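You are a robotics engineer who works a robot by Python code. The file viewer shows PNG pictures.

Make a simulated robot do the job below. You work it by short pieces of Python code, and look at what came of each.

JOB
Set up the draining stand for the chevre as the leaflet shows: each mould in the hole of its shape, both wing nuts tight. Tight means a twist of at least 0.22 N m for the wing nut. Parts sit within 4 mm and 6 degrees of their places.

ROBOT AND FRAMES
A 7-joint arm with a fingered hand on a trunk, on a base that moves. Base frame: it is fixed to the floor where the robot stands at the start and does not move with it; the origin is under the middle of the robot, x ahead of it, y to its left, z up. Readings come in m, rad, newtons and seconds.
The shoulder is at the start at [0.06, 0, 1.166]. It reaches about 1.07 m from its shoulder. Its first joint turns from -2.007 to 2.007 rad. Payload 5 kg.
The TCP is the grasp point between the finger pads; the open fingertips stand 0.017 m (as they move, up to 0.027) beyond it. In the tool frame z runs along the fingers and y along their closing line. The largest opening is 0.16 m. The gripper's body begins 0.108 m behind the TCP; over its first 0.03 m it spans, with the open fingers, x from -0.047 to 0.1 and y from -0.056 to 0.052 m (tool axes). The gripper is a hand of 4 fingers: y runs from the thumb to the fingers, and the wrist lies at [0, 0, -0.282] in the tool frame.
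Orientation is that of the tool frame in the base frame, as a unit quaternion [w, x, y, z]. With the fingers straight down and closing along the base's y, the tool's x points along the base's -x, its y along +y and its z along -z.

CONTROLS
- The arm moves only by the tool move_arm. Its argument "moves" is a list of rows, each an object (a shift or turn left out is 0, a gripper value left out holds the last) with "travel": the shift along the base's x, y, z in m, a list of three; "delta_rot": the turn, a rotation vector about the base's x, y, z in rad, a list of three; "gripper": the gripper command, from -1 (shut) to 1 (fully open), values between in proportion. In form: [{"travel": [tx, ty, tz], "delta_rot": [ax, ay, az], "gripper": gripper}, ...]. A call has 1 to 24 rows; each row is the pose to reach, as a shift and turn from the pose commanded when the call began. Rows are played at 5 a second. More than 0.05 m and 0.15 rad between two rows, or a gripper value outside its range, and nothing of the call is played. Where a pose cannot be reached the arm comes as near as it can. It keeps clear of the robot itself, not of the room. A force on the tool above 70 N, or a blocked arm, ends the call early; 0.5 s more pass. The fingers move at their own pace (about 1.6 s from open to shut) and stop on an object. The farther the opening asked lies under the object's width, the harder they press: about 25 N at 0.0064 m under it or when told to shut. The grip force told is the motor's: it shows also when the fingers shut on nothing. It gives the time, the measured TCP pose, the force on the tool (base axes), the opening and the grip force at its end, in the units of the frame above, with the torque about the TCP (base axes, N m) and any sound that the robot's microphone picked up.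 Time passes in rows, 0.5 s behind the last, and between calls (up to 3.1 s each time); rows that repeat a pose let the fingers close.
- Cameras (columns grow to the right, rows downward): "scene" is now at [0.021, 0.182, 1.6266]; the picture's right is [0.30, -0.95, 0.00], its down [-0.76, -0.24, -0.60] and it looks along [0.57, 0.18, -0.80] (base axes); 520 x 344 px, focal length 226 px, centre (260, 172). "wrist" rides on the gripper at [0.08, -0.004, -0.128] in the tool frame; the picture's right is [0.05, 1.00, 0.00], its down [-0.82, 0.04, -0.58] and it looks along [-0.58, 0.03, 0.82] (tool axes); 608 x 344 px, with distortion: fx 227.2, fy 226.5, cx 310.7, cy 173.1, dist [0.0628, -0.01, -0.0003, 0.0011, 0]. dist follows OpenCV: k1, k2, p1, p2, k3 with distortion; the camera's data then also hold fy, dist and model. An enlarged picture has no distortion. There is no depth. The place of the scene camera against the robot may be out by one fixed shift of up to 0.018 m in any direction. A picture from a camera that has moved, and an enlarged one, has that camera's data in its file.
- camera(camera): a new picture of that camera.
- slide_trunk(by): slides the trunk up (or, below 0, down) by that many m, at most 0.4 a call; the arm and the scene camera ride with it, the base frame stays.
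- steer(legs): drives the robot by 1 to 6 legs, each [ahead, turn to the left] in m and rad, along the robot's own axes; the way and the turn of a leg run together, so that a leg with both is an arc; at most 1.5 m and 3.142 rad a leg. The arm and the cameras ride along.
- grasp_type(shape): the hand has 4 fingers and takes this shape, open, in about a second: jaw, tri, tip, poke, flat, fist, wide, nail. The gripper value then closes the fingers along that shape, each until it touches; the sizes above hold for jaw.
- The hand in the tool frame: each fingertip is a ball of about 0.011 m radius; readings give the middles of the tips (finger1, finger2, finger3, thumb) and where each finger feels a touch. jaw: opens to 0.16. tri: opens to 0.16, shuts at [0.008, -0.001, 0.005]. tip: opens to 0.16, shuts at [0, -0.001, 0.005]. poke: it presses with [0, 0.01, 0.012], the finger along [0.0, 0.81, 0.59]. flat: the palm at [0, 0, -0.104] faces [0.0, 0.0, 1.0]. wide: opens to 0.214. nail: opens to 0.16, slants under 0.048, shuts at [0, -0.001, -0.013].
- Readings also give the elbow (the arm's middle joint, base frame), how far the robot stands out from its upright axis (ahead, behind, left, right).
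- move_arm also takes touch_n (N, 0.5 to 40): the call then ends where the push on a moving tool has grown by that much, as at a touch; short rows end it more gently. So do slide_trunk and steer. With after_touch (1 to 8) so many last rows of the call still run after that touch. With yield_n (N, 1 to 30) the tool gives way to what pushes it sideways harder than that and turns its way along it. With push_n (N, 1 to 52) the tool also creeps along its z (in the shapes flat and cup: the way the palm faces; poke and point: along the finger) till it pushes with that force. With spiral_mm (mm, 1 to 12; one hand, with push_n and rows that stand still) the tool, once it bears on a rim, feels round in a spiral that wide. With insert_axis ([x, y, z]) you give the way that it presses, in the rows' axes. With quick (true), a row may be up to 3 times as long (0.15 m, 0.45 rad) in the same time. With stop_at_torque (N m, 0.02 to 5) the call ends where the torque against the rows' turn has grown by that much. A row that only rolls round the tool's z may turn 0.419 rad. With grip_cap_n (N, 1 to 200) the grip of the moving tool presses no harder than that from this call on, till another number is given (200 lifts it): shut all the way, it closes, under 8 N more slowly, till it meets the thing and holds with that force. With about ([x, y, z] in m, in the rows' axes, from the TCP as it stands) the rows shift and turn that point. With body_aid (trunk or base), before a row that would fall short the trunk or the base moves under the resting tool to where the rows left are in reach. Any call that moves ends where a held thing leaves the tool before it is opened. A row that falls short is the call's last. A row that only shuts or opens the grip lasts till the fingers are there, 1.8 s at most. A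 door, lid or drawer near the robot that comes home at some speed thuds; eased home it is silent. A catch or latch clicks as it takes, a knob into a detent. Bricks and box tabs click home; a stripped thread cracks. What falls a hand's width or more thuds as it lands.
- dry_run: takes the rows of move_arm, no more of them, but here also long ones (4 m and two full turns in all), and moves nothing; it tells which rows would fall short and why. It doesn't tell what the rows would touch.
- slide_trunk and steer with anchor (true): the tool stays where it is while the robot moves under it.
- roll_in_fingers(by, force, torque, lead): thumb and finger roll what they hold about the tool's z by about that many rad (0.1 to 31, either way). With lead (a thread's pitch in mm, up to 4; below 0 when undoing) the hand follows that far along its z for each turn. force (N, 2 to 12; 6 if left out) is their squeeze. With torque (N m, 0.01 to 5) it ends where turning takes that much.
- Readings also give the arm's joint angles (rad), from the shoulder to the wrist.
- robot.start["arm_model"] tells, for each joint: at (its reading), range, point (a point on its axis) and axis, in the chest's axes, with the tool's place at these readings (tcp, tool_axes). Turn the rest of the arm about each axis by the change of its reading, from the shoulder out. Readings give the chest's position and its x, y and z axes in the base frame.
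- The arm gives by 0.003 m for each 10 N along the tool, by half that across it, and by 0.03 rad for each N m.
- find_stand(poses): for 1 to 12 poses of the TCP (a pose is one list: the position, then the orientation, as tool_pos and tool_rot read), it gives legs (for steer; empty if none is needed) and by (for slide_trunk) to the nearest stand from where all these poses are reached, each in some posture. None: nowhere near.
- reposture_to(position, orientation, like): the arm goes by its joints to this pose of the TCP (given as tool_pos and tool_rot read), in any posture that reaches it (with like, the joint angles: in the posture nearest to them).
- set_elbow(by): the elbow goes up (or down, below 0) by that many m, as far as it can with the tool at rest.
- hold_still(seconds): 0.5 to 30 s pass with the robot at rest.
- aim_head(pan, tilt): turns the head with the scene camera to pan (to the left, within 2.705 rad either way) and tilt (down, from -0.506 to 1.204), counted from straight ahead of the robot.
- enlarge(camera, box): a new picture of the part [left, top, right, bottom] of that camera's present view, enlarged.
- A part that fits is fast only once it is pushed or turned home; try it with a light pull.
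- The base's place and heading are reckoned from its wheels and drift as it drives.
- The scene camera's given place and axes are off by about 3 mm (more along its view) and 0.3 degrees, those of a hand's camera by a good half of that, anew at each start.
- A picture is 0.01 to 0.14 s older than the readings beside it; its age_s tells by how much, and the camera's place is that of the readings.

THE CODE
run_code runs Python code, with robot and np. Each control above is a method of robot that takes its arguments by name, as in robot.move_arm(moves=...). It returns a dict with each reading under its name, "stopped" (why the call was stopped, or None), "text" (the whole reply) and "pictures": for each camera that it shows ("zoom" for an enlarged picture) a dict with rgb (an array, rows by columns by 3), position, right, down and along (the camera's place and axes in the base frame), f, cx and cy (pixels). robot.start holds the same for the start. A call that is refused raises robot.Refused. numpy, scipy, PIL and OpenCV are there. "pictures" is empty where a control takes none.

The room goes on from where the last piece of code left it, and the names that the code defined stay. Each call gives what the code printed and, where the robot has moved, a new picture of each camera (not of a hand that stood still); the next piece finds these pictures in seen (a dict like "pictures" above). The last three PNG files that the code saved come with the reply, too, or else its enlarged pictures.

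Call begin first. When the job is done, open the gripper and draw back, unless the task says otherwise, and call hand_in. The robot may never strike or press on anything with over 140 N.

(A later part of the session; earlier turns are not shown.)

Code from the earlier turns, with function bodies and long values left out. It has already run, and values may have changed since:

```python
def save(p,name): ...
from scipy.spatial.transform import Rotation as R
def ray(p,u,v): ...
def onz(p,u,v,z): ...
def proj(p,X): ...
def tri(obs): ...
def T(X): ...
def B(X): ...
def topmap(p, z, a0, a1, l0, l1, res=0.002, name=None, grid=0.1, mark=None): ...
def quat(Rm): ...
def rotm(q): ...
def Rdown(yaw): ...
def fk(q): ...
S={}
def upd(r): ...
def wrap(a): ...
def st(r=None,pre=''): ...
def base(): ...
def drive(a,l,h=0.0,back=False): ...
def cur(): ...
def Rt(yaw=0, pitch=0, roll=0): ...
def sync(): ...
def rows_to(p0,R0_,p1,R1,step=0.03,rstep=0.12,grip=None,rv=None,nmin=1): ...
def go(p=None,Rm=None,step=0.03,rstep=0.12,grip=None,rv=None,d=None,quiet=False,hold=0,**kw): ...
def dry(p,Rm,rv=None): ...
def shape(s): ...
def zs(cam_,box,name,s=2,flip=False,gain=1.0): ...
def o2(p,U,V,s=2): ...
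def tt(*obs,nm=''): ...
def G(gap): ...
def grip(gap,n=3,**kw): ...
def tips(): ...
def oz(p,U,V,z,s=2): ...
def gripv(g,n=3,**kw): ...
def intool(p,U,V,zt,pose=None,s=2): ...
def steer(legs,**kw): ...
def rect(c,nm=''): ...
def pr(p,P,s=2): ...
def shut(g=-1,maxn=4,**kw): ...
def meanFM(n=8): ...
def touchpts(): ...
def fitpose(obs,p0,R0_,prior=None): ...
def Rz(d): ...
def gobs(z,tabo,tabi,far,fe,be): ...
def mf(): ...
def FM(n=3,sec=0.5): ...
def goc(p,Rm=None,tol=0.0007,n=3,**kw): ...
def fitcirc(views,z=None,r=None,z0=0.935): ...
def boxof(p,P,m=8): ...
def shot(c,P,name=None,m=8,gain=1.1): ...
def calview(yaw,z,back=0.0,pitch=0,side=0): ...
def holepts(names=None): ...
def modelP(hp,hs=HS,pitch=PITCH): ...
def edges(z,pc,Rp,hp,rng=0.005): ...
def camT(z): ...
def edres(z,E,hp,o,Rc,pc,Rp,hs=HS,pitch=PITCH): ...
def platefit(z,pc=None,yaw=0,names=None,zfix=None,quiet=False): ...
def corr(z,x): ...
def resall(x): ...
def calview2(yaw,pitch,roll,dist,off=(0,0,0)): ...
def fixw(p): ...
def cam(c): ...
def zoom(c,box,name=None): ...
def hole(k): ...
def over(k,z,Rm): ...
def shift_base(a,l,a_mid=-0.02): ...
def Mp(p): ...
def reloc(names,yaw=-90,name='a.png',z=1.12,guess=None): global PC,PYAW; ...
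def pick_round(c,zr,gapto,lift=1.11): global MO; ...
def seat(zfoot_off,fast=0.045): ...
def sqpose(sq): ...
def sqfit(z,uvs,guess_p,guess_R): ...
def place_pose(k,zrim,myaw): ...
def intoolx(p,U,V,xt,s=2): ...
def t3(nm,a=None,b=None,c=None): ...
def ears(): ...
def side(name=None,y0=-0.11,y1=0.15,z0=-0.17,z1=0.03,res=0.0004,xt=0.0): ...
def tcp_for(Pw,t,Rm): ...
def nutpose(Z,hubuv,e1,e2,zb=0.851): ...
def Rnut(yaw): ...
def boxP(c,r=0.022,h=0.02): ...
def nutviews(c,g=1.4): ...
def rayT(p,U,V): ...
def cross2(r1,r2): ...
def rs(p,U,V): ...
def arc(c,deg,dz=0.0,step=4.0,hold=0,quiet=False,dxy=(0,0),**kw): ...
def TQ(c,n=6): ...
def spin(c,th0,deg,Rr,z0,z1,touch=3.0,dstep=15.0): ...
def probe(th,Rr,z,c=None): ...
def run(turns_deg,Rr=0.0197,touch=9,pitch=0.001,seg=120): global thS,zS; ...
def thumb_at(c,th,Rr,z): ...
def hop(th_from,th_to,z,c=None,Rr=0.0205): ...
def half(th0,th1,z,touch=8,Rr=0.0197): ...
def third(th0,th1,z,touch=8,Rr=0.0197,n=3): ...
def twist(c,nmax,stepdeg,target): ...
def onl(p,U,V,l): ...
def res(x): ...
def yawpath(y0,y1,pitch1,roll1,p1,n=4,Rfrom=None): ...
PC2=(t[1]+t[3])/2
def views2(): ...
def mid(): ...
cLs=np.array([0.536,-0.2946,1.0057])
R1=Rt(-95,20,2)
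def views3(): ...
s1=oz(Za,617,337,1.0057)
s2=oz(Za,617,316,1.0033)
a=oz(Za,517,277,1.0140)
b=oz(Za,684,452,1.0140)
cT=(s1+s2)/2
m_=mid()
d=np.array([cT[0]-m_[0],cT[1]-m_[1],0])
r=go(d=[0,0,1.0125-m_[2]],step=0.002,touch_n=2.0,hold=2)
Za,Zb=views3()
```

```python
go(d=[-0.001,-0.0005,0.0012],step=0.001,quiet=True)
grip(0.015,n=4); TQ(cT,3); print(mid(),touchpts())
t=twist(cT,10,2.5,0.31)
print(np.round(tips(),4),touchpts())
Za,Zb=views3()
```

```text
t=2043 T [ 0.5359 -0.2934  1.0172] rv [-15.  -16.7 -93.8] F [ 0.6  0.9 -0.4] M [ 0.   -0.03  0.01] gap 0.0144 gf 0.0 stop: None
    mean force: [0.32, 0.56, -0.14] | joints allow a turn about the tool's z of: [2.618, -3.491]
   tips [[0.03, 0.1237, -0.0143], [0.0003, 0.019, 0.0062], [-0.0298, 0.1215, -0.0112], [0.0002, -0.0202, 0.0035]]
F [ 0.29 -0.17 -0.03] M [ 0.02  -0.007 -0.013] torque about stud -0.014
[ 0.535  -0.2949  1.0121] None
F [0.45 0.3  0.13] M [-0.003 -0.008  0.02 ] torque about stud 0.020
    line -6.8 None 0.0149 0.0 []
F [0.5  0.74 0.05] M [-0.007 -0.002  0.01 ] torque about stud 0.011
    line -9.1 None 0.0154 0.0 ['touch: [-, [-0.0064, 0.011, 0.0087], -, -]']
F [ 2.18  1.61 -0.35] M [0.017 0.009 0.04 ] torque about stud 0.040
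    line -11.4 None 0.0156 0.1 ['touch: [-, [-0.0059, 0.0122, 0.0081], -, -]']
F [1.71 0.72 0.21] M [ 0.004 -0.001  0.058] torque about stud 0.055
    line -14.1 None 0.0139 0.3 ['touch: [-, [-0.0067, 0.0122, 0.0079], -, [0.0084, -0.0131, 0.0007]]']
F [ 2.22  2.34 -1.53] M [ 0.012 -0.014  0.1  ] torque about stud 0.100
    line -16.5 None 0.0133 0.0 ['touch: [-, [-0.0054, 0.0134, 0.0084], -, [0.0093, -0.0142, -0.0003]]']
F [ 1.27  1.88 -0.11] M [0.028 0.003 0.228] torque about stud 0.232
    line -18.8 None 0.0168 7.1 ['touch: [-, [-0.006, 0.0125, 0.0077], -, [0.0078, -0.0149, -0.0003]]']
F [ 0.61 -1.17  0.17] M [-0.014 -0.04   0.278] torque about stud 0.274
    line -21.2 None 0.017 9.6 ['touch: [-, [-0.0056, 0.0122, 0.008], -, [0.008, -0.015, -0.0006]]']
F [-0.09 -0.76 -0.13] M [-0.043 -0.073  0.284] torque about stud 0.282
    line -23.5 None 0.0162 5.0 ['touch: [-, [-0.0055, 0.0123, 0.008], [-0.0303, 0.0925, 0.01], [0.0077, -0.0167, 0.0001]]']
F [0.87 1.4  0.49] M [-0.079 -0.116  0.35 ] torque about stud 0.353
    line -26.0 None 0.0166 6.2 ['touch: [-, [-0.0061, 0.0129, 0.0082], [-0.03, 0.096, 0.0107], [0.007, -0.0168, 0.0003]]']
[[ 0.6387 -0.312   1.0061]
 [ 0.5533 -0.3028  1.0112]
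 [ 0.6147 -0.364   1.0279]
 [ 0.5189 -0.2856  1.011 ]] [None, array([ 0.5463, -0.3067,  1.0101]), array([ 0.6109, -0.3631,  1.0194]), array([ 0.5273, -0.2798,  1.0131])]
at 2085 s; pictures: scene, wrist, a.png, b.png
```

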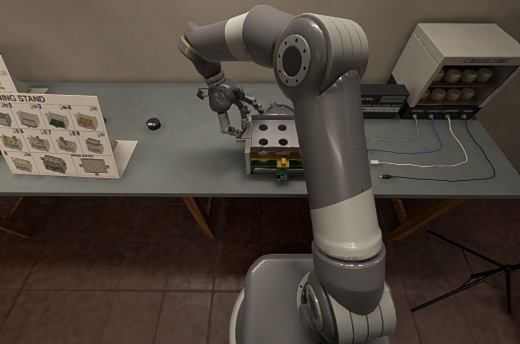

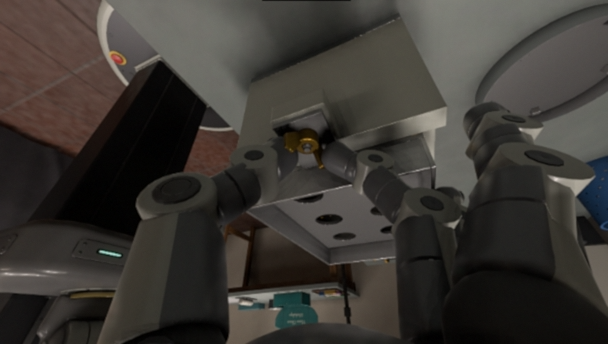

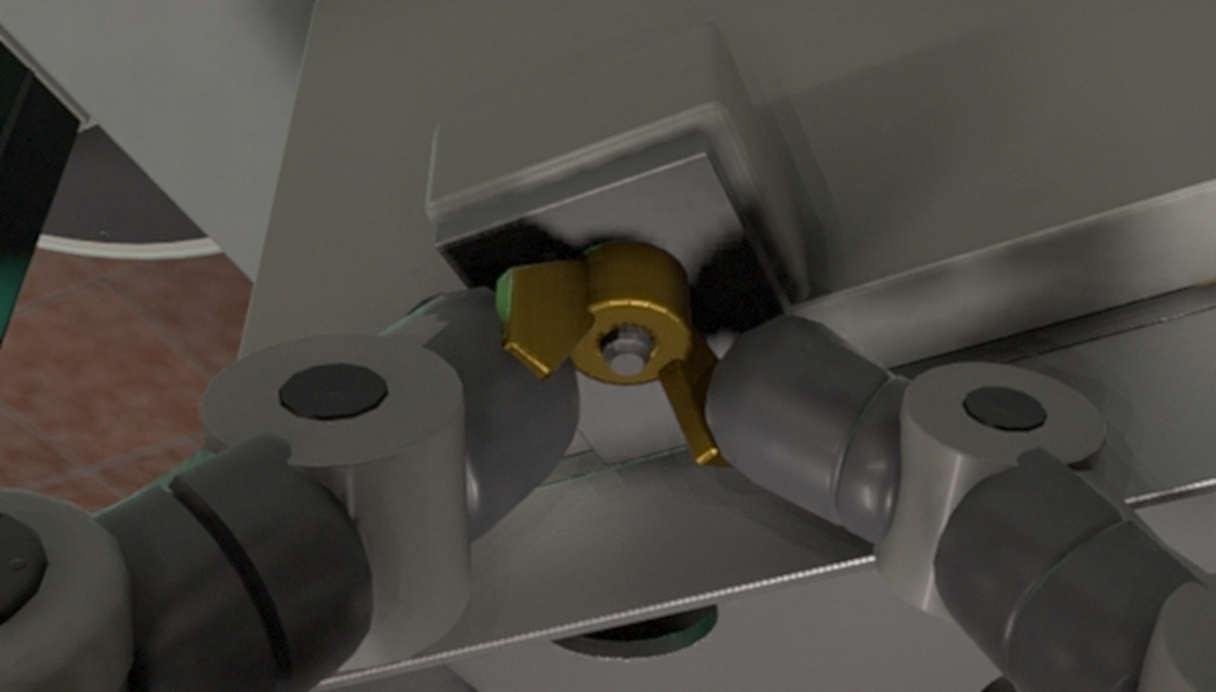

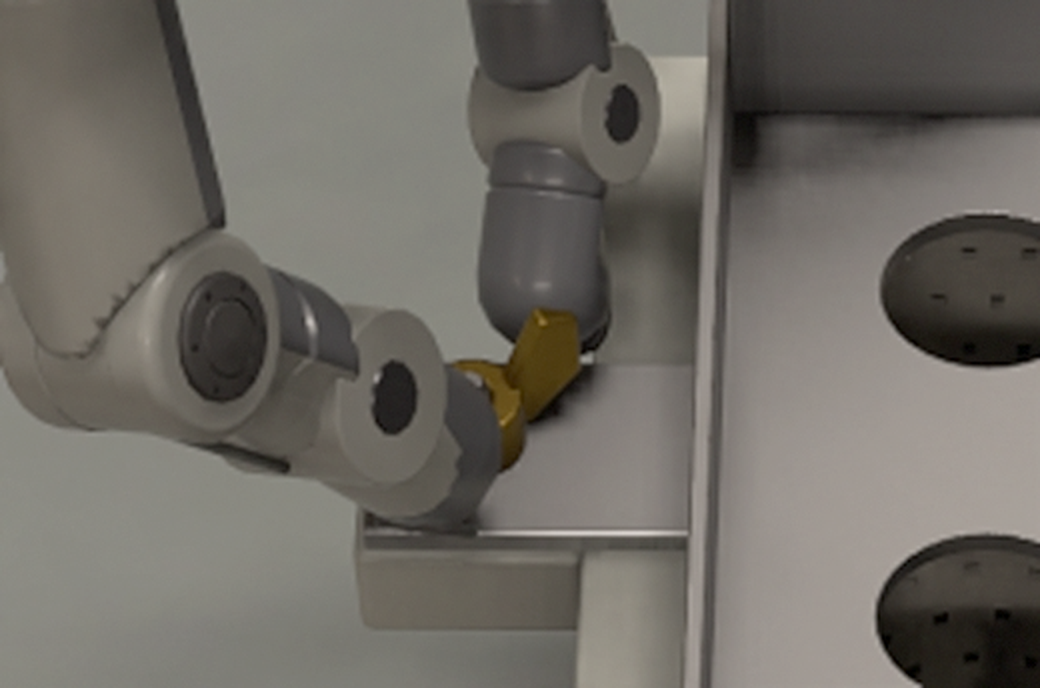

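```python
r=arc(cT,10,step=1.5,hold=1)
if r['stopped']: r=arc(cT,5,step=1.5,hold=1)
grip(0.025,n=3)
r=go(d=[0,0.002,0.03],step=0.003,touch_n=3)
upd(robot.hold_still(seconds=0.5))
Za,Zb=views3()
R2=Rt(75,-20,2)
dry(np.array([cLs[0],cLs[1],1.12])-R2@PC2,R2,rv=R.from_matrix(R2@cur()[1].T).as_rotvec())
print(np.degrees(R.from_matrix(R2@cur()[1].T).as_rotvec()))
```

```text
t=2087 T [ 0.5379 -0.2932  1.0153] rv [ -17.4  -15.6 -105.8] F [-0.3 -0.4  0.1] M [0.04 0.02 0.05] gap 0.0149 gf 1.8 stop: None
    touch: [-, [-0.0064, 0.01, 0.0073], -, [0.0066, -0.011, 0.0018]] | joints allow a turn about the tool's z of: [2.618, -3.665]
 t=2089 T [ 0.5383 -0.2942  1.0154] rv [ -17.4  -15.6 -105.8] F [-0.   0.4 -0.8] M [ 0.02  0.01 -0.01] gap 0.0261 gf 0.1 stop: None
    mean force: [0.24, -0.05, 0.21] | joints allow a turn about the tool's z of: [2.618, -3.665]
   tips [[0.0302, 0.1243, -0.0145], [-0.0002, 0.0234, 0.0057], [-0.0293, 0.1248, -0.0145], [-0.0002, -0.0243, 0.0033]]
 t=2092 T [ 0.5387 -0.2933  1.0486] rv [ -17.2  -15.4 -105.9] F [-0.3  0.5  0. ] M [-0.01 -0.03 -0.02] gap 0.0261 gf 0.1 stop: None
    joints allow a turn about the tool's z of: [2.618, -3.491]
every row is in reach
fingertips at the last pose, as now bent (base frame): [[0.495, 0.035, 1.152], [0.58, 0.093, 1.119], [0.472, 0.087, 1.131], [0.624, 0.112, 1.119]]
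[ -17.1078  -58.3215 -167.0904]
at 2092 s; pictures: scene, wrist, a.png, b.png
```

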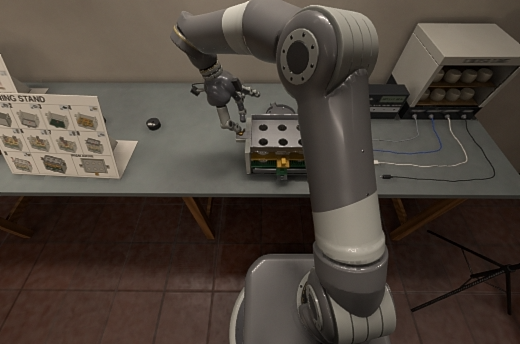

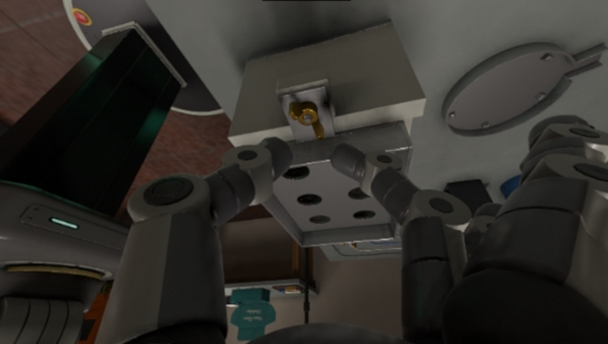

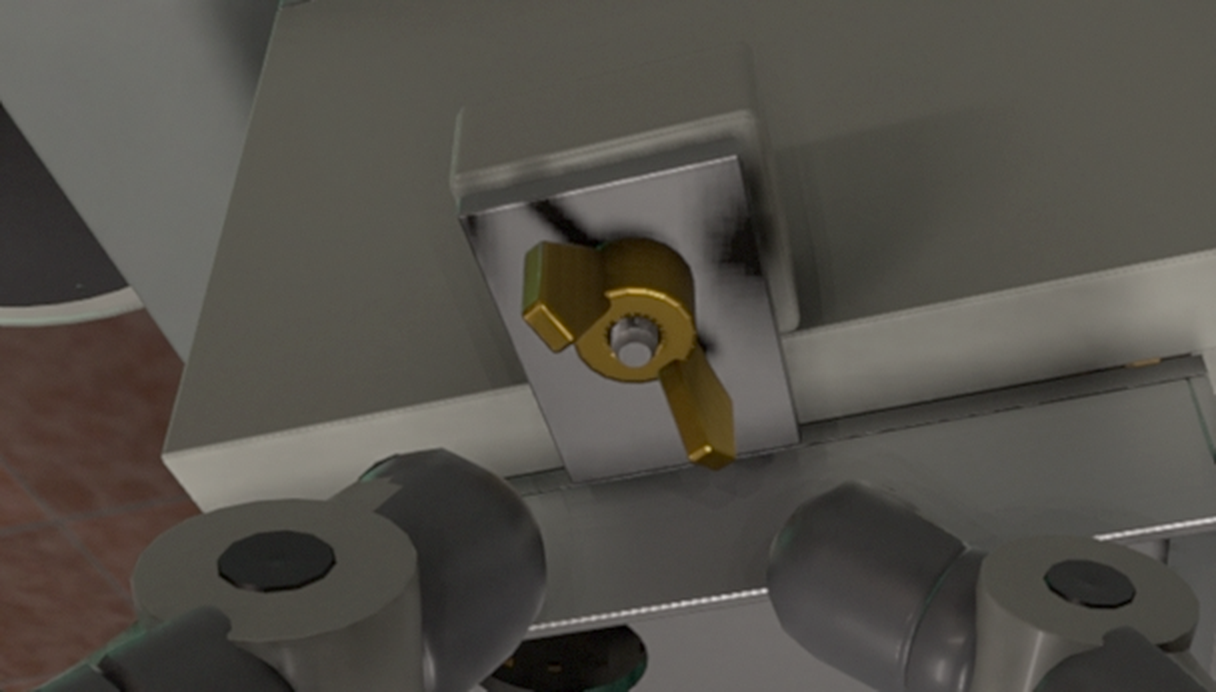

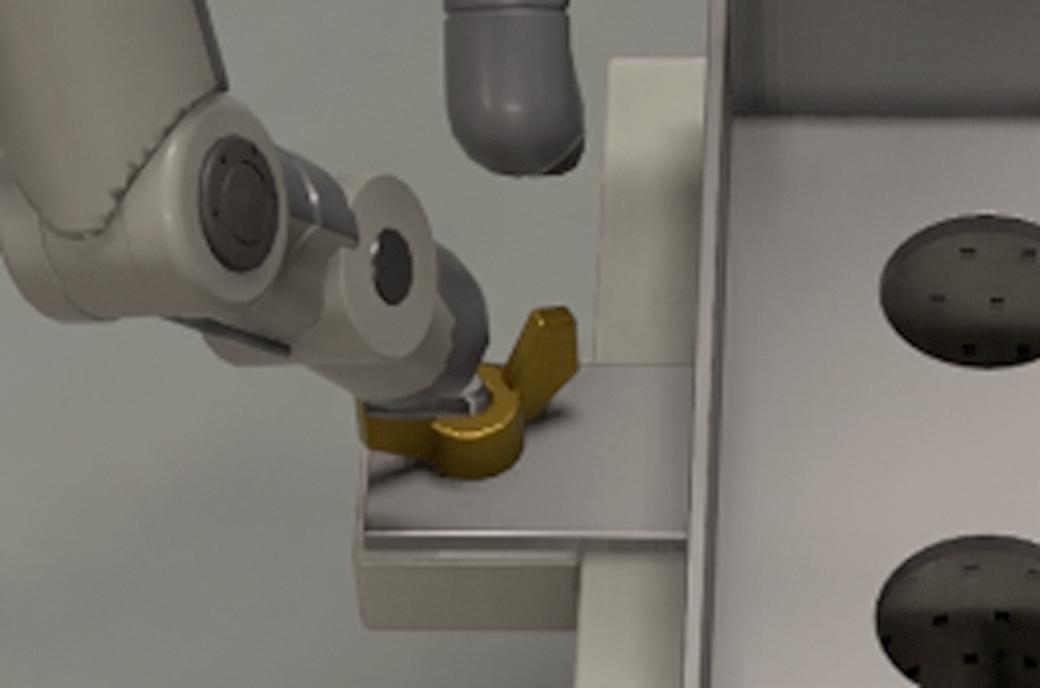

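```python
a=oz(Za,533,311,1.0140); b=oz(Za,703,454,1.0140); print((a+b)/2,np.linalg.norm(a-b),np.degrees(np.arctan2(*(b-a)[[1,0]])))
go(d=[0,0,0.08],step=0.012,quiet=True)
for Rm in (Rt(-15,0,0),Rt(78,-20,2)):
    r=go(np.array([cLs[0],cLs[1],1.125])-Rm@PC2,Rm,step=0.01,rstep=0.09,touch_n=6)
    if r['stopped'] or 'out of reach' in r['text']: sync(); print('short'); break
else:
    R2=Rm
    r=go(np.array([cLs[0],cLs[1],1.04])-R2@PC2,R2,step=0.005,touch_n=3,hold=2)
upd(robot.hold_still(seconds=0.5)); print(np.round(tips(),4),mid(),S['joint angles'])
Za,Zb=views3()
```

```text
[ 0.5341 -0.2923  1.014 ] 0.03115175490412403 -63.51519954237156
 t=2098 T [ 0.5355 -0.2945  1.1313] rv [  0.3   0.4 -14.8] F [ 0.8  0.4 -0.3] M [ 0.03  0.   -0.02] gap 0.0262 gf 0.0 stop: None
    joints allow a turn about the tool's z of: [4.363, -1.92]
 t=2102 T [ 0.5355 -0.2935  1.1317] rv [-12.2  17.9  77. ] F [ 0.1 -0.3  0. ] M [ 0.02 -0.01 -0.01] gap 0.0262 gf 0.1 stop: None
    joints allow a turn about the tool's z of: [5.934, 0.0]
 t=2106 T [ 0.5351 -0.2929  1.0454] rv [-12.3  18.1  76.9] F [ 1.  -0.  -0.5] M [-0.    0.03  0.01] gap 0.0262 gf 0.1 stop: None
    mean force: [0.17, -0.23, -0.26] | joints allow a turn about the tool's z of: [5.76, -0.349]
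[[ 0.4103 -0.2886  1.0736]
 [ 0.5118 -0.2895  1.0407]
 [ 0.4205 -0.2341  1.0525]
 [ 0.5586 -0.299   1.0416]] [ 0.5352 -0.2942  1.0412] [0.003, 0.749, 0.84, 1.381, -1.321, 1.93, -2.656]
at 2107 s; pictures: scene, wrist, a.png, b.png
```

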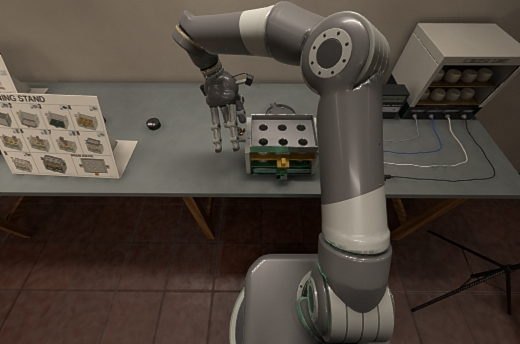

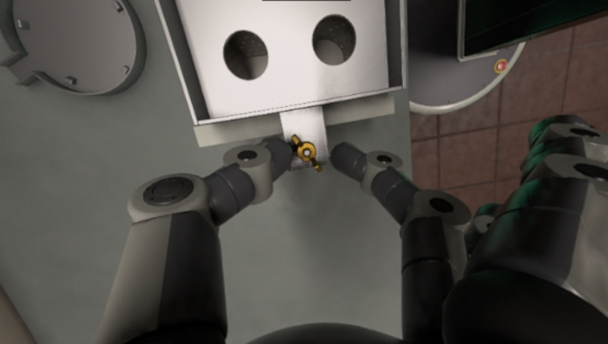

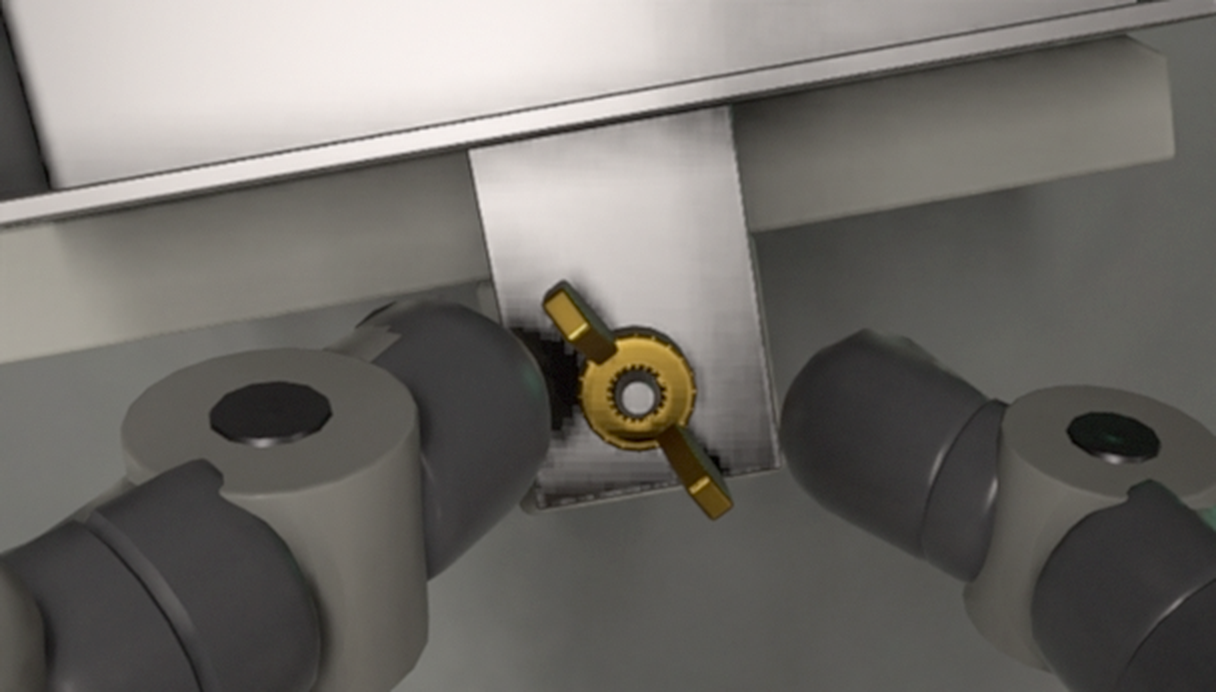

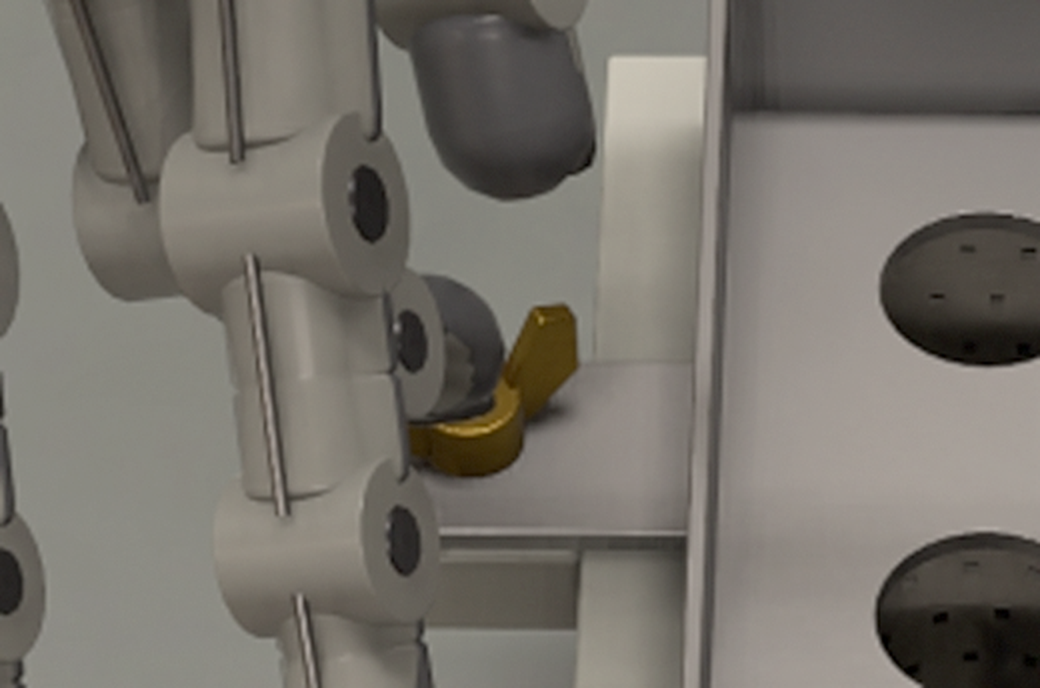

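```python
s1=oz(Za,638,398,1.0057); print(s1)
a=oz(Za,557,293,1.0140); b=oz(Za,717,507,1.0140); print((a+b)/2,np.linalg.norm(a-b),np.degrees(np.arctan2(*(a-b)[[1,0]])))
cT=s1.copy(); m_=mid(); d=np.array([cT[0]-m_[0],cT[1]-m_[1],0]); print(d)
go(d=d,step=0.001,quiet=True)
r=go(d=[0,0,1.0128-m_[2]],step=0.002,touch_n=2.0,hold=2)
upd(robot.hold_still(seconds=0.5)); print(mid(),touchpts())
if not r['stopped']:
    e=np.array([cT[0],cT[1],1.0122])-mid(); go(d=np.clip(e*0.7,-0.002,0.002),step=0.001,quiet=True,hold=1)
    grip(0.015,n=4); TQ(cT,3); print(mid(),touchpts())
    t=twist(cT,8,2.5,0.335)
    print(np.round(tips(),4),touchpts())
Za,Zb=views3()
```

```text
[ 0.5355 -0.2925  1.0057]
[ 0.5355 -0.2934  1.014 ] 0.03398610050331548 -63.758852659735616
[0.0003 0.0018 0.    ]
 t=2111 T [ 0.536  -0.2914  1.0174] rv [-12.3  18.1  76.9] F [-0.4  0.8  0.8] M [ 0.   -0.01  0.02] gap 0.0262 gf 0.0 stop: None
    mean force: [-0.02, 0.22, 0.04] | joints allow a turn about the tool's z of: [5.76, -0.349]
[ 0.536  -0.2928  1.0132] None
 t=2114 T [ 0.5352 -0.2917  1.0158] rv [-12.3  18.1  76.9] F [ 0.9 -0.7  0.6] M [0.01 0.02 0.01] gap 0.0135 gf 0.0 stop: None
    mean force: [0.12, -0.06, -0.18] | joints allow a turn about the tool's z of: [5.76, -0.349]
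   tips [[0.0304, 0.1241, -0.0146], [0.0, 0.0183, 0.0073], [-0.0304, 0.124, -0.0151], [-0.0002, -0.021, 0.0047]]
F [ 0.17  0.06 -0.16] M [ 0.009  0.001 -0.013] torque about stud -0.013
[ 0.536  -0.2938  1.0101] None
F [1.81 0.68 0.15] M [ 0.013 -0.01   0.016] torque about stud 0.014
    line 165.2 None 0.0135 0.0 ['touch: [-, -, -, [0.0072, -0.0123, 0.0065]]']
F [1.16 0.72 0.1 ] M [ 0.005 -0.027  0.03 ] torque about stud 0.028
    line 162.4 None 0.0142 0.1 ['touch: [-, -, -, [0.0092, -0.0119, 0.0071]]']
F [2.9  2.6  0.63] M [ 0.006 -0.025  0.072] torque about stud 0.069
    line 160.2 None 0.0141 0.0 ['touch: [-, -, -, [0.0066, -0.0124, 0.0081]]']
F [2.71 1.07 0.42] M [-0.007 -0.015  0.056] torque about stud 0.052
    line 157.6 None 0.0144 0.0 ['touch: [-, -, -, [0.0087, -0.0132, 0.0065]]']
F [2.1  2.07 0.35] M [ 0.    -0.013  0.072] torque about stud 0.071
    line 155.1 None 0.0155 0.1 ['touch: [-, [-0.0073, 0.013, 0.0036], -, [0.0075, -0.0142, 0.0073]]']
F [ 1.95  2.01 -0.2 ] M [ 0.013 -0.006  0.154] torque about stud 0.154
    line 152.9 None 0.0157 0.0 ['touch: [-, [-0.0065, 0.0145, 0.0042], -, [0.0078, -0.0136, 0.0069]]']
F [ 2.9   2.29 -0.08] M [ 0.006 -0.018  0.268] torque about stud 0.266
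    line 150.6 None 0.0162 0.1 ['touch: [-, [-0.0056, 0.0144, 0.0039], -, [0.008, -0.0149, 0.007]]']
F [2.18 0.28 1.62] M [-0.04  -0.025  0.38 ] torque about stud 0.375
    line 148.0 None 0.0154 0.1 ['touch: [-, [-0.0057, 0.0139, 0.0041], -, [0.0077, -0.0147, 0.0068]]']
[[ 0.4212 -0.2444  1.0456]
 [ 0.5217 -0.2818  1.0121]
 [ 0.4511 -0.1956  1.0252]
 [ 0.5552 -0.3015  1.012 ]] [None, array([ 0.5285, -0.2785,  1.0122]), None, array([ 0.5463, -0.3063,  1.0125])]
at 2148 s; pictures: scene, wrist, a.png, b.png
```

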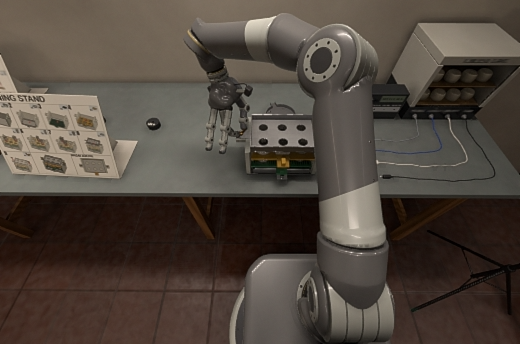

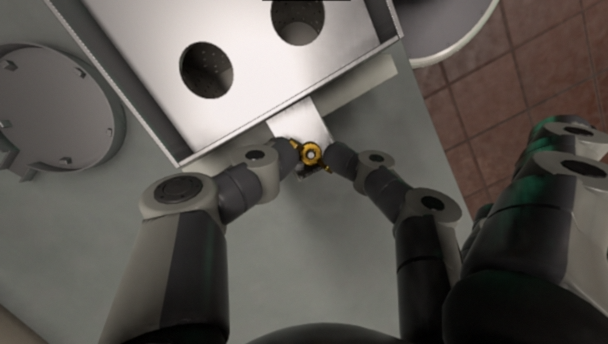

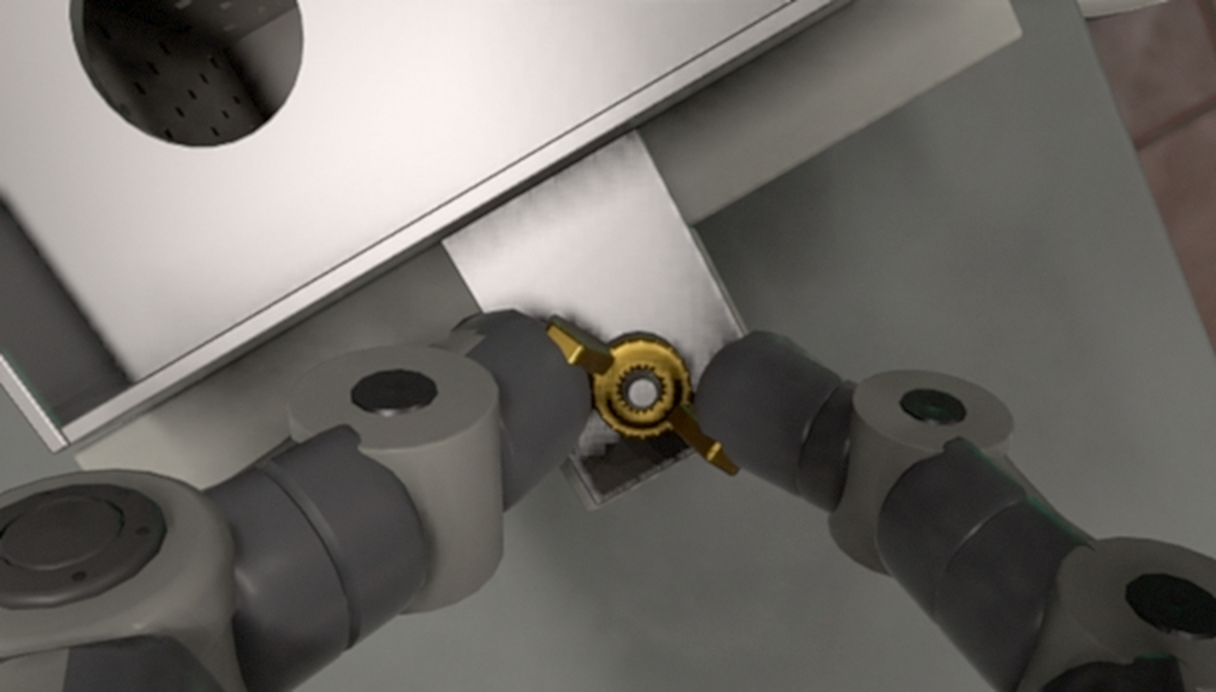

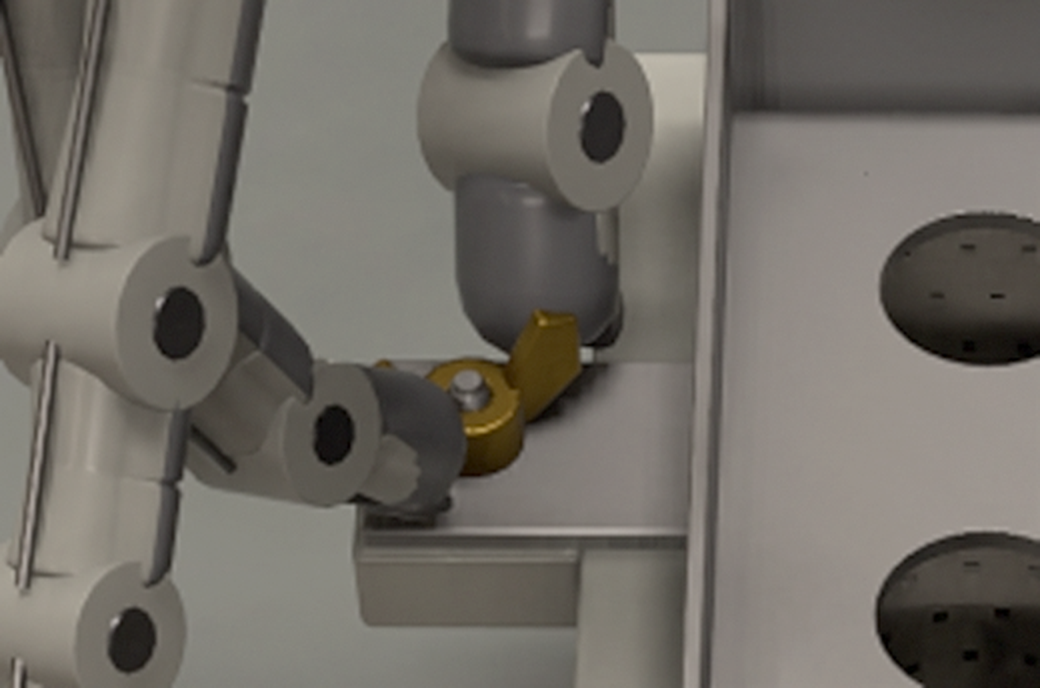

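```python
TQ(cT,4)
r=arc(cT,11,step=1.5,hold=1)
if r['stopped']: r=arc(cT,5,step=1.5,hold=1)
TQ(cT,2)
grip(0.025,n=3)
r=go(d=[0,0.002,0.03],step=0.003,touch_n=3)
if not r['stopped']: r=go(d=[0,0.005,0.03],step=0.01,touch_n=4,hold=1)
Za,Zb=views3()
```

```text
F [1.57 0.54 1.82] M [-0.009  0.001  0.36 ] torque about stud 0.358
 t=2153 T [ 0.5383 -0.2901  1.0163] rv [-10.6  18.8  67.9] F [-0.2  0.  -1.1] M [ 0.04 -0.    0.04] gap 0.0146 gf 0.0 stop: None
    touch: [-, [-0.0054, 0.0105, 0.0031], -, [0.0081, -0.0106, 0.0072]] | joints allow a turn about the tool's z of: [5.76, -0.524]
F [-0.08  0.47 -0.58] M [-0.005  0.01   0.035] torque about stud 0.036
 t=2155 T [ 0.5384 -0.29    1.0167] rv [-10.6  18.8  67.7] F [ 0.7 -0.2 -0.1] M [-0.   -0.02 -0.02] gap 0.0252 gf 0.1 stop: None
    mean force: [0.0, -0.13, -0.1] | joints allow a turn about the tool's z of: [5.76, -0.524]
   tips [[0.0304, 0.1241, -0.0146], [0.0, 0.0222, 0.0073], [-0.0304, 0.124, -0.0151], [0.0, -0.0243, 0.0049]]
 t=2157 T [ 0.5368 -0.2874  1.0454] rv [-10.6  18.8  67.7] F [ 0.7 -0.3  0.6] M [0.02 0.04 0.  ] gap 0.0252 gf 0.1 stop: None
    joints allow a turn about the tool's z of: [5.76, -0.349]
 t=2159 T [ 0.5372 -0.284   1.0759] rv [-10.6  18.8  67.7] F [-0.2  0.2  0. ] M [0.02 0.02 0.01] gap 0.0252 gf 0.1 stop: None
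    joints allow a turn about the tool's z of: [5.76, -0.349]
at 2159 s; pictures: scene, wrist, a.png, b.png
```

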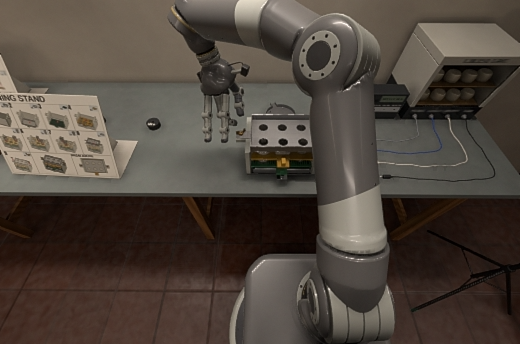

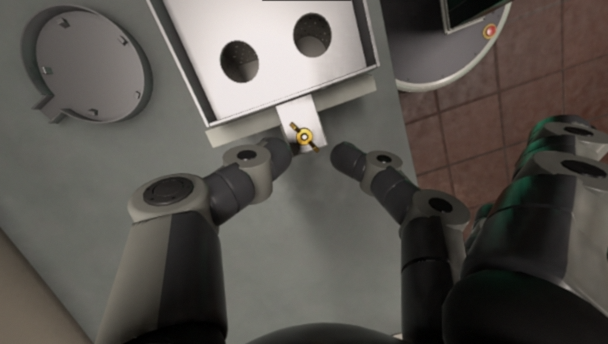

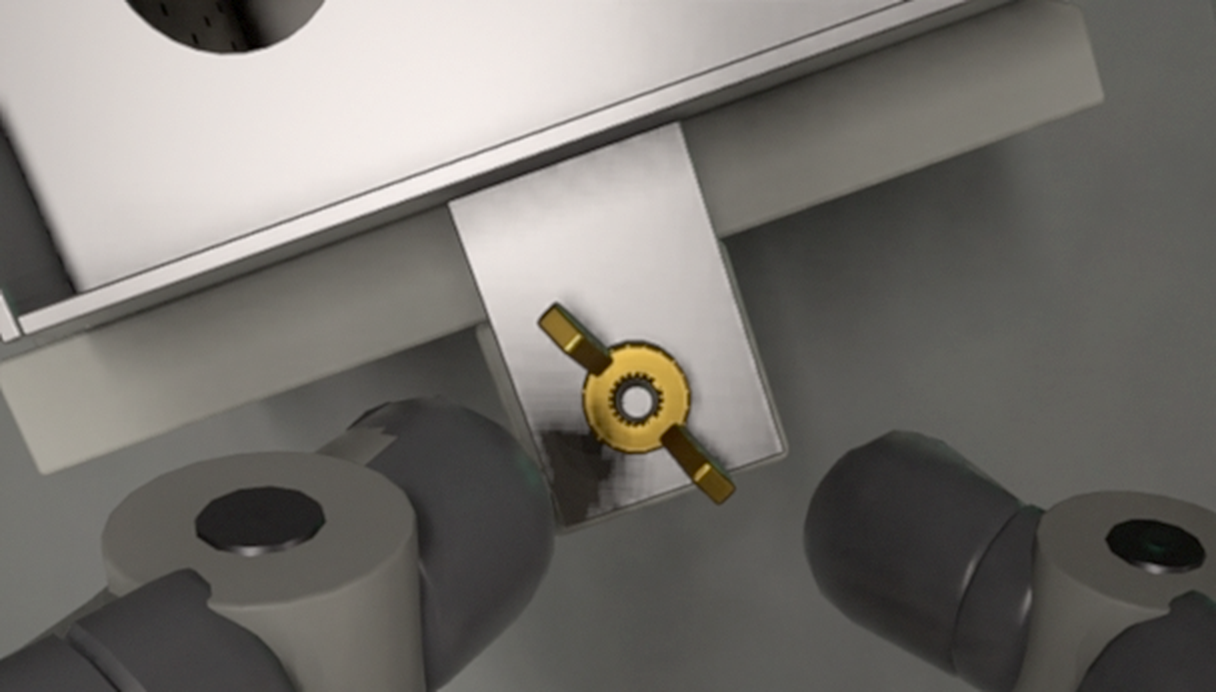

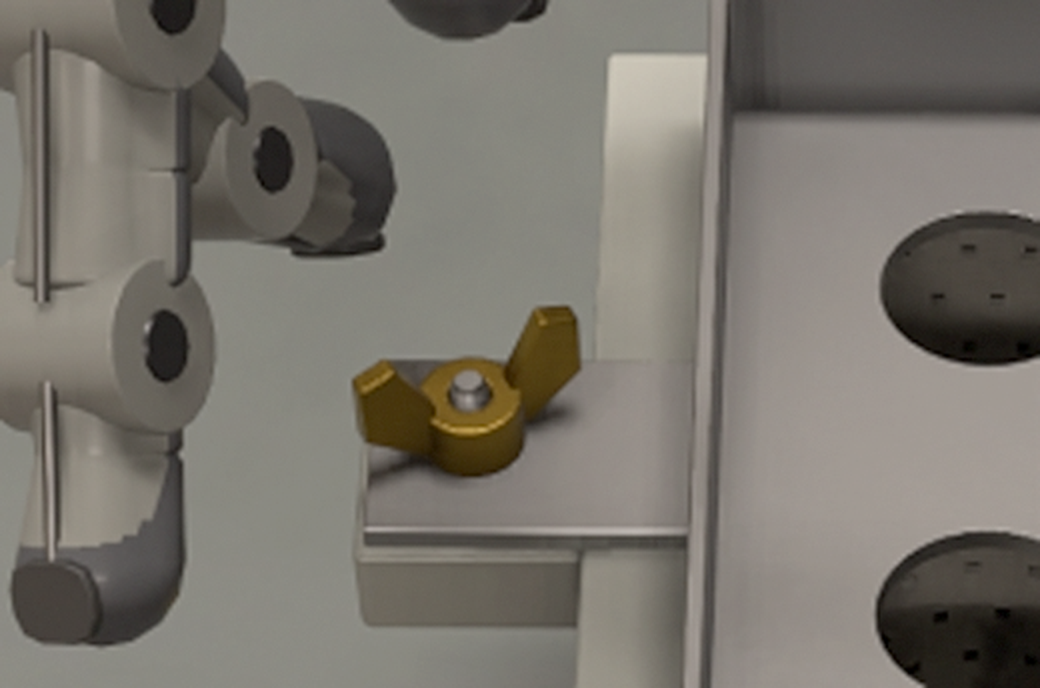

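```python
go(d=[0,0,0.10],step=0.015,quiet=True,touch_n=6)
r=go([0.48,-0.42,1.21],Rt(0,0,0),step=0.02,rstep=0.1,touch_n=8)
r=go([0.36,-0.72,1.22],Rt(0,0,0),step=0.025,rstep=0.1,touch_n=8)
shape('jaw')
Zc=shot('scene',[np.array([x,y,z]) for x in(0.40,0.64) for y in (-0.62,-0.26) for z in (0.85,1.03)],'c.png',m=2,gain=1.4)
zs('scene',[0,85,140,185],'d.png',gain=1.2)
```

```text
t=2170 T [ 0.4794 -0.4217  1.2101] rv [-0.1 -0.1  0. ] F [0.2 0.3 0.8] M [ 0.02 -0.   -0.04] gap 0.0252 gf 0.2 stop: None
    joints allow a turn about the tool's z of: [4.887, -1.222]
 t=2183 T [ 0.3588 -0.7229  1.2216] rv [-0.1 -0.1  0. ] F [-0.1  0.6  0.5] M [ 0.01 -0.01  0.  ] gap 0.0252 gf 0.1 stop: None
    joints allow a turn about the tool's z of: [5.76, -0.349]
 t=2184 T [ 0.359  -0.7225  1.2216] rv [-0.2  0.1  0. ] F [ 0.6 -0.2  0. ] M [-0.    0.01 -0.02] gap 0.1598 gf 0.0 stop: None
[[0.0306, 0.0916, 0.0056], [-0.0002, 0.0888, 0.007], [-0.0294, 0.0897, 0.0093], [0.0006, -0.089, 0.0063]]
at 2184 s; pictures: scene, wrist, c.png, d.png
```

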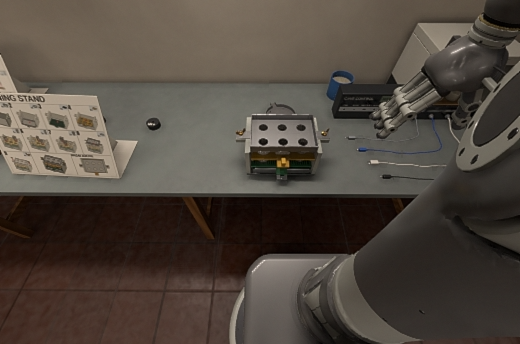

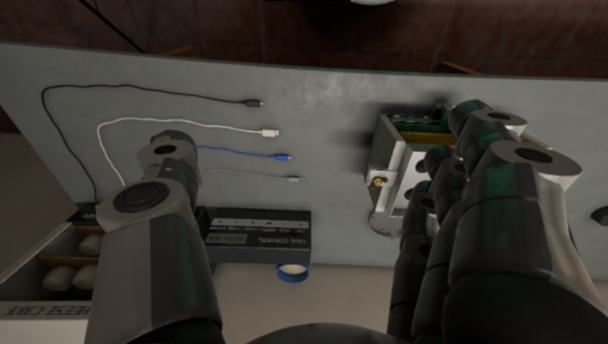

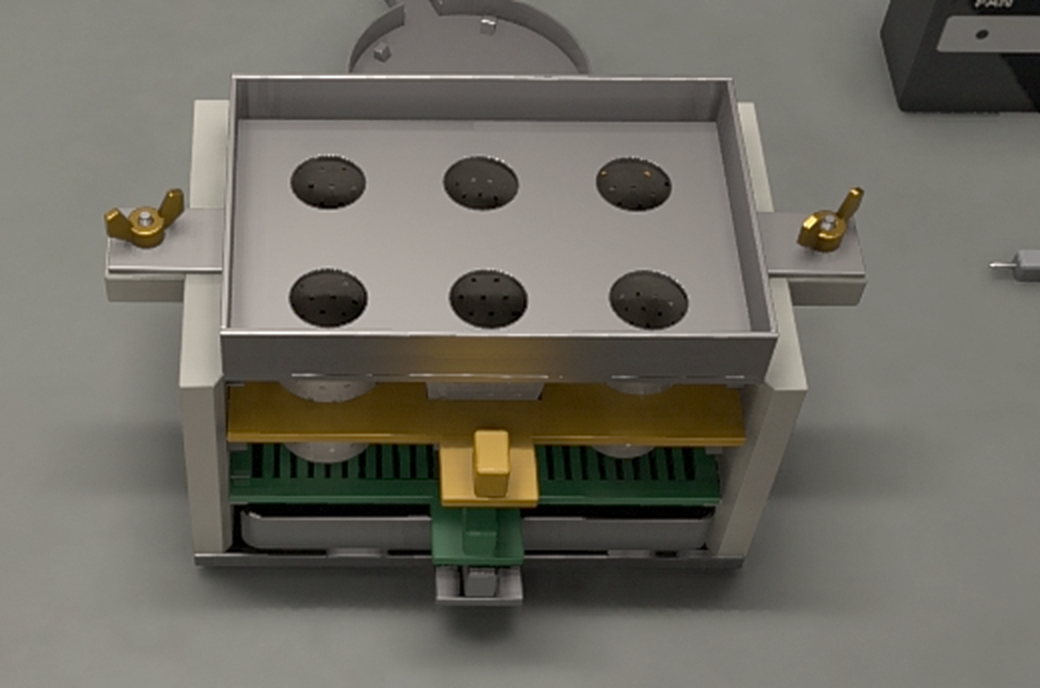

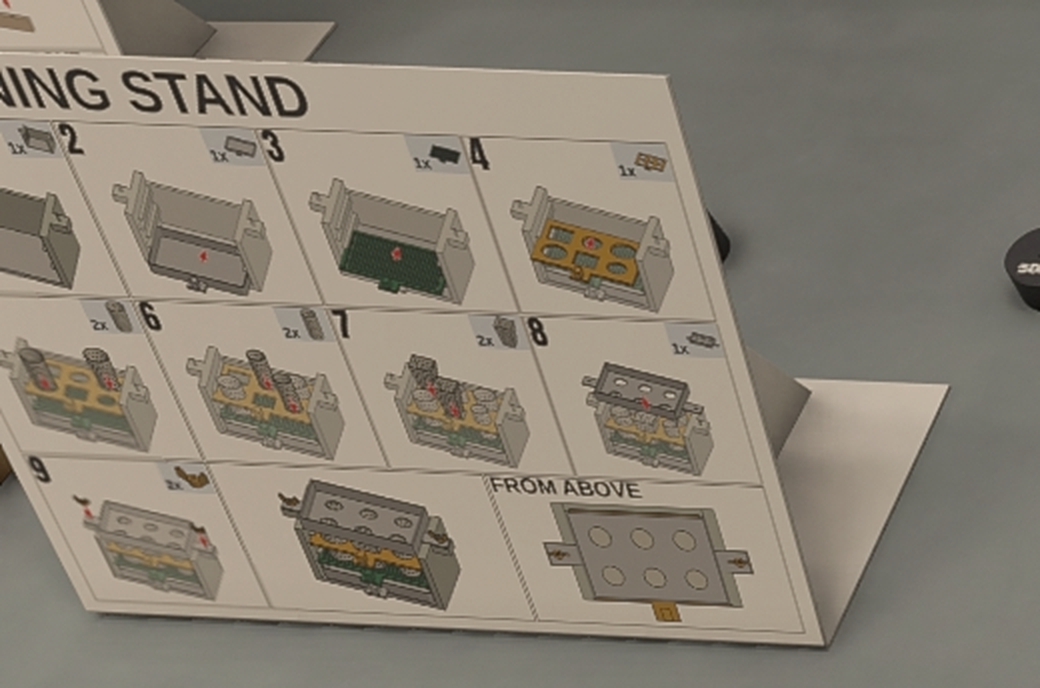

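```python
print(T([0,0,0]),base())
r=upd(robot.aim_head(pan=2.6,tilt=0.9))
from PIL import Image
p=robot.camera(camera='scene')['pictures']['scene']; Image.fromarray(p['rgb']).resize((1040,688)).save('a.png')
r=upd(robot.aim_head(pan=0.0,tilt=0.7))
```

```text
[0. 0. 0.] (array([-0.0451, -0.5103]), 0.0019999999999997797)
at 2190 s; pictures: scene, wrist, a.png
```

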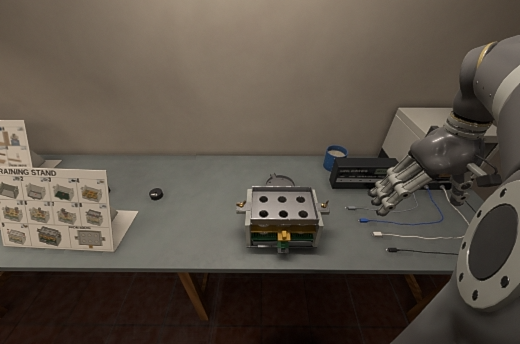

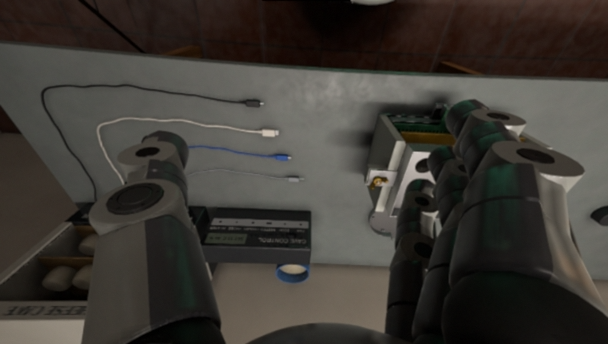

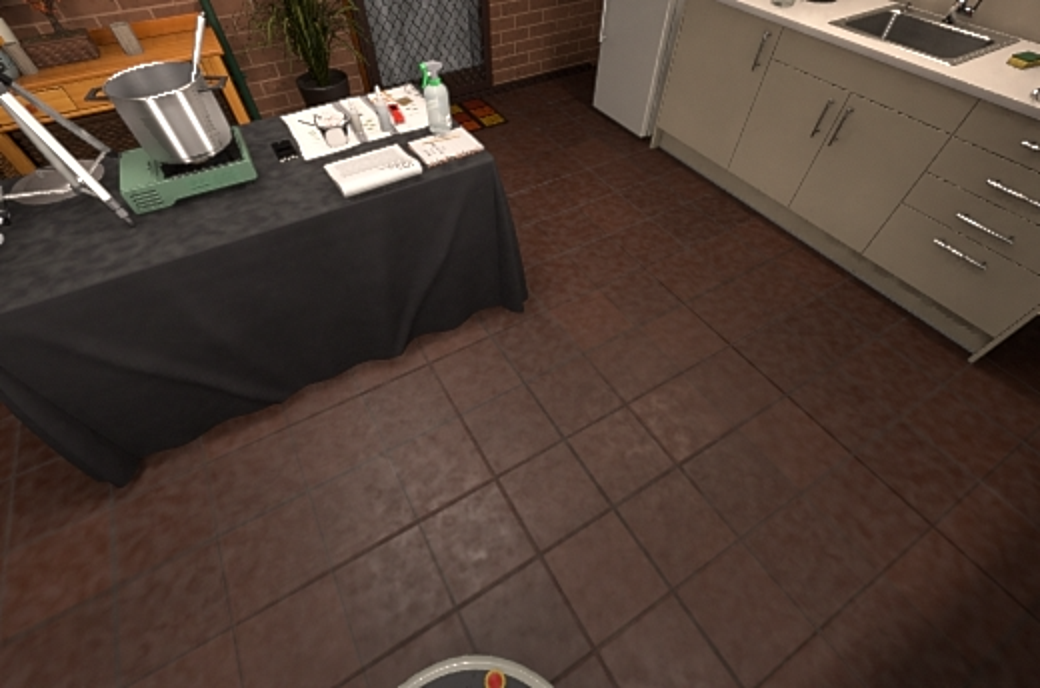

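```python
steer([[-0.22,0.0]])
r=upd(robot.slide_trunk(by=-0.4,touch_n=10)); st(r); sync()
r=upd(robot.aim_head(pan=0.05,tilt=0.35))
Zc=shot('scene',[np.array([x,y,z]) for x in(0.42,0.62) for y in (-0.61,-0.27) for z in (0.85,1.03)],'c.png',m=2,gain=1.5)
```

```text
t=2192 T [ 0.1384 -0.7224  1.2228] rv [-0.2  0.1  0. ] F [ 0.8 -0.4 -0.2] M [0.02 0.01 0.04] gap 0.1599 gf 0.0 stop: None
base (array([-0.2638, -0.5135]), 0.0009999999999998899)
 t=2218 T [ 0.1399 -0.7231  0.8218] rv [-0.2  0.1  0. ] F [-0.1 -0.7 -0.2] M [-0.01  0.03  0.05] gap 0.1599 gf 0.1 stop: None
at 2219 s; pictures: scene, wrist, c.png
```

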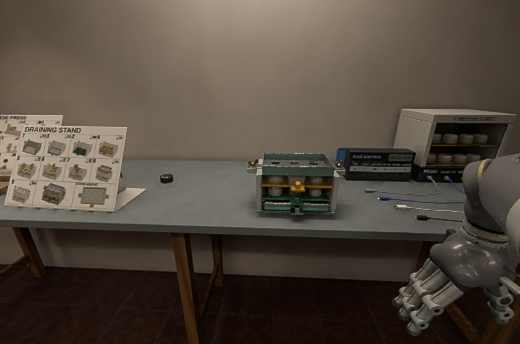

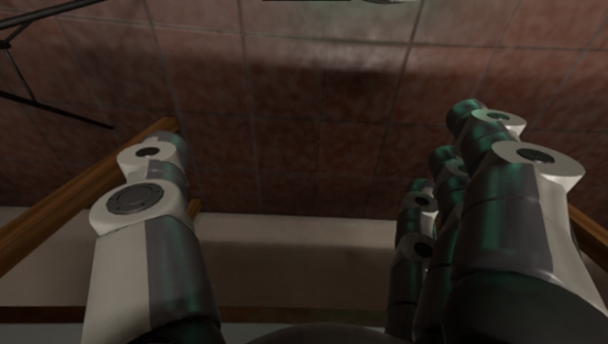

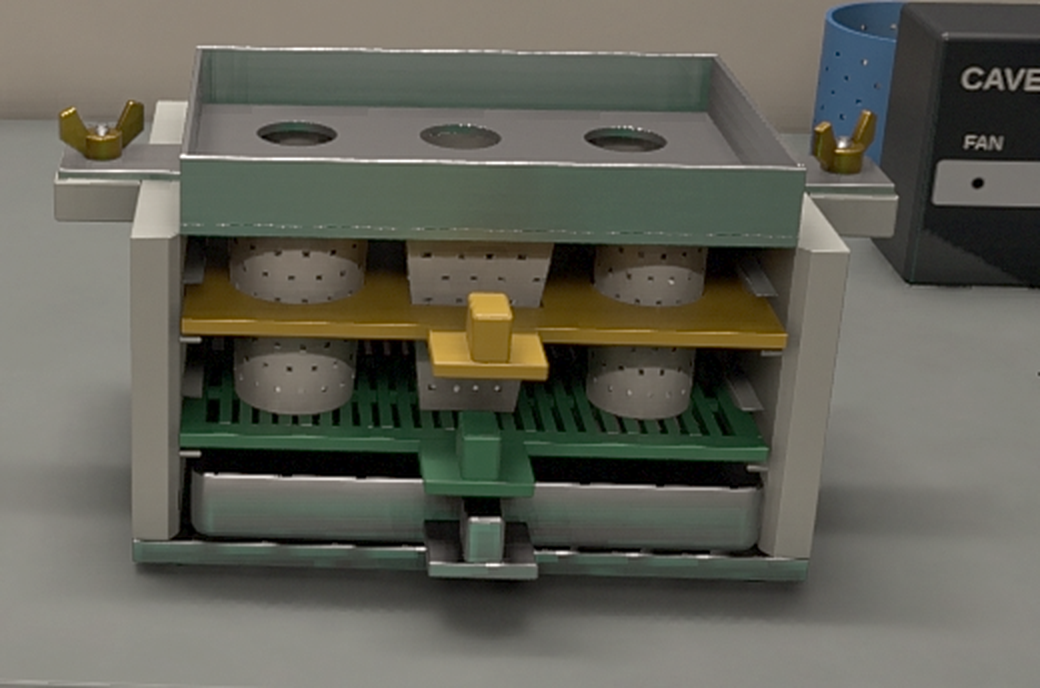

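Request:
hand_in()

```text
Handed in.
```

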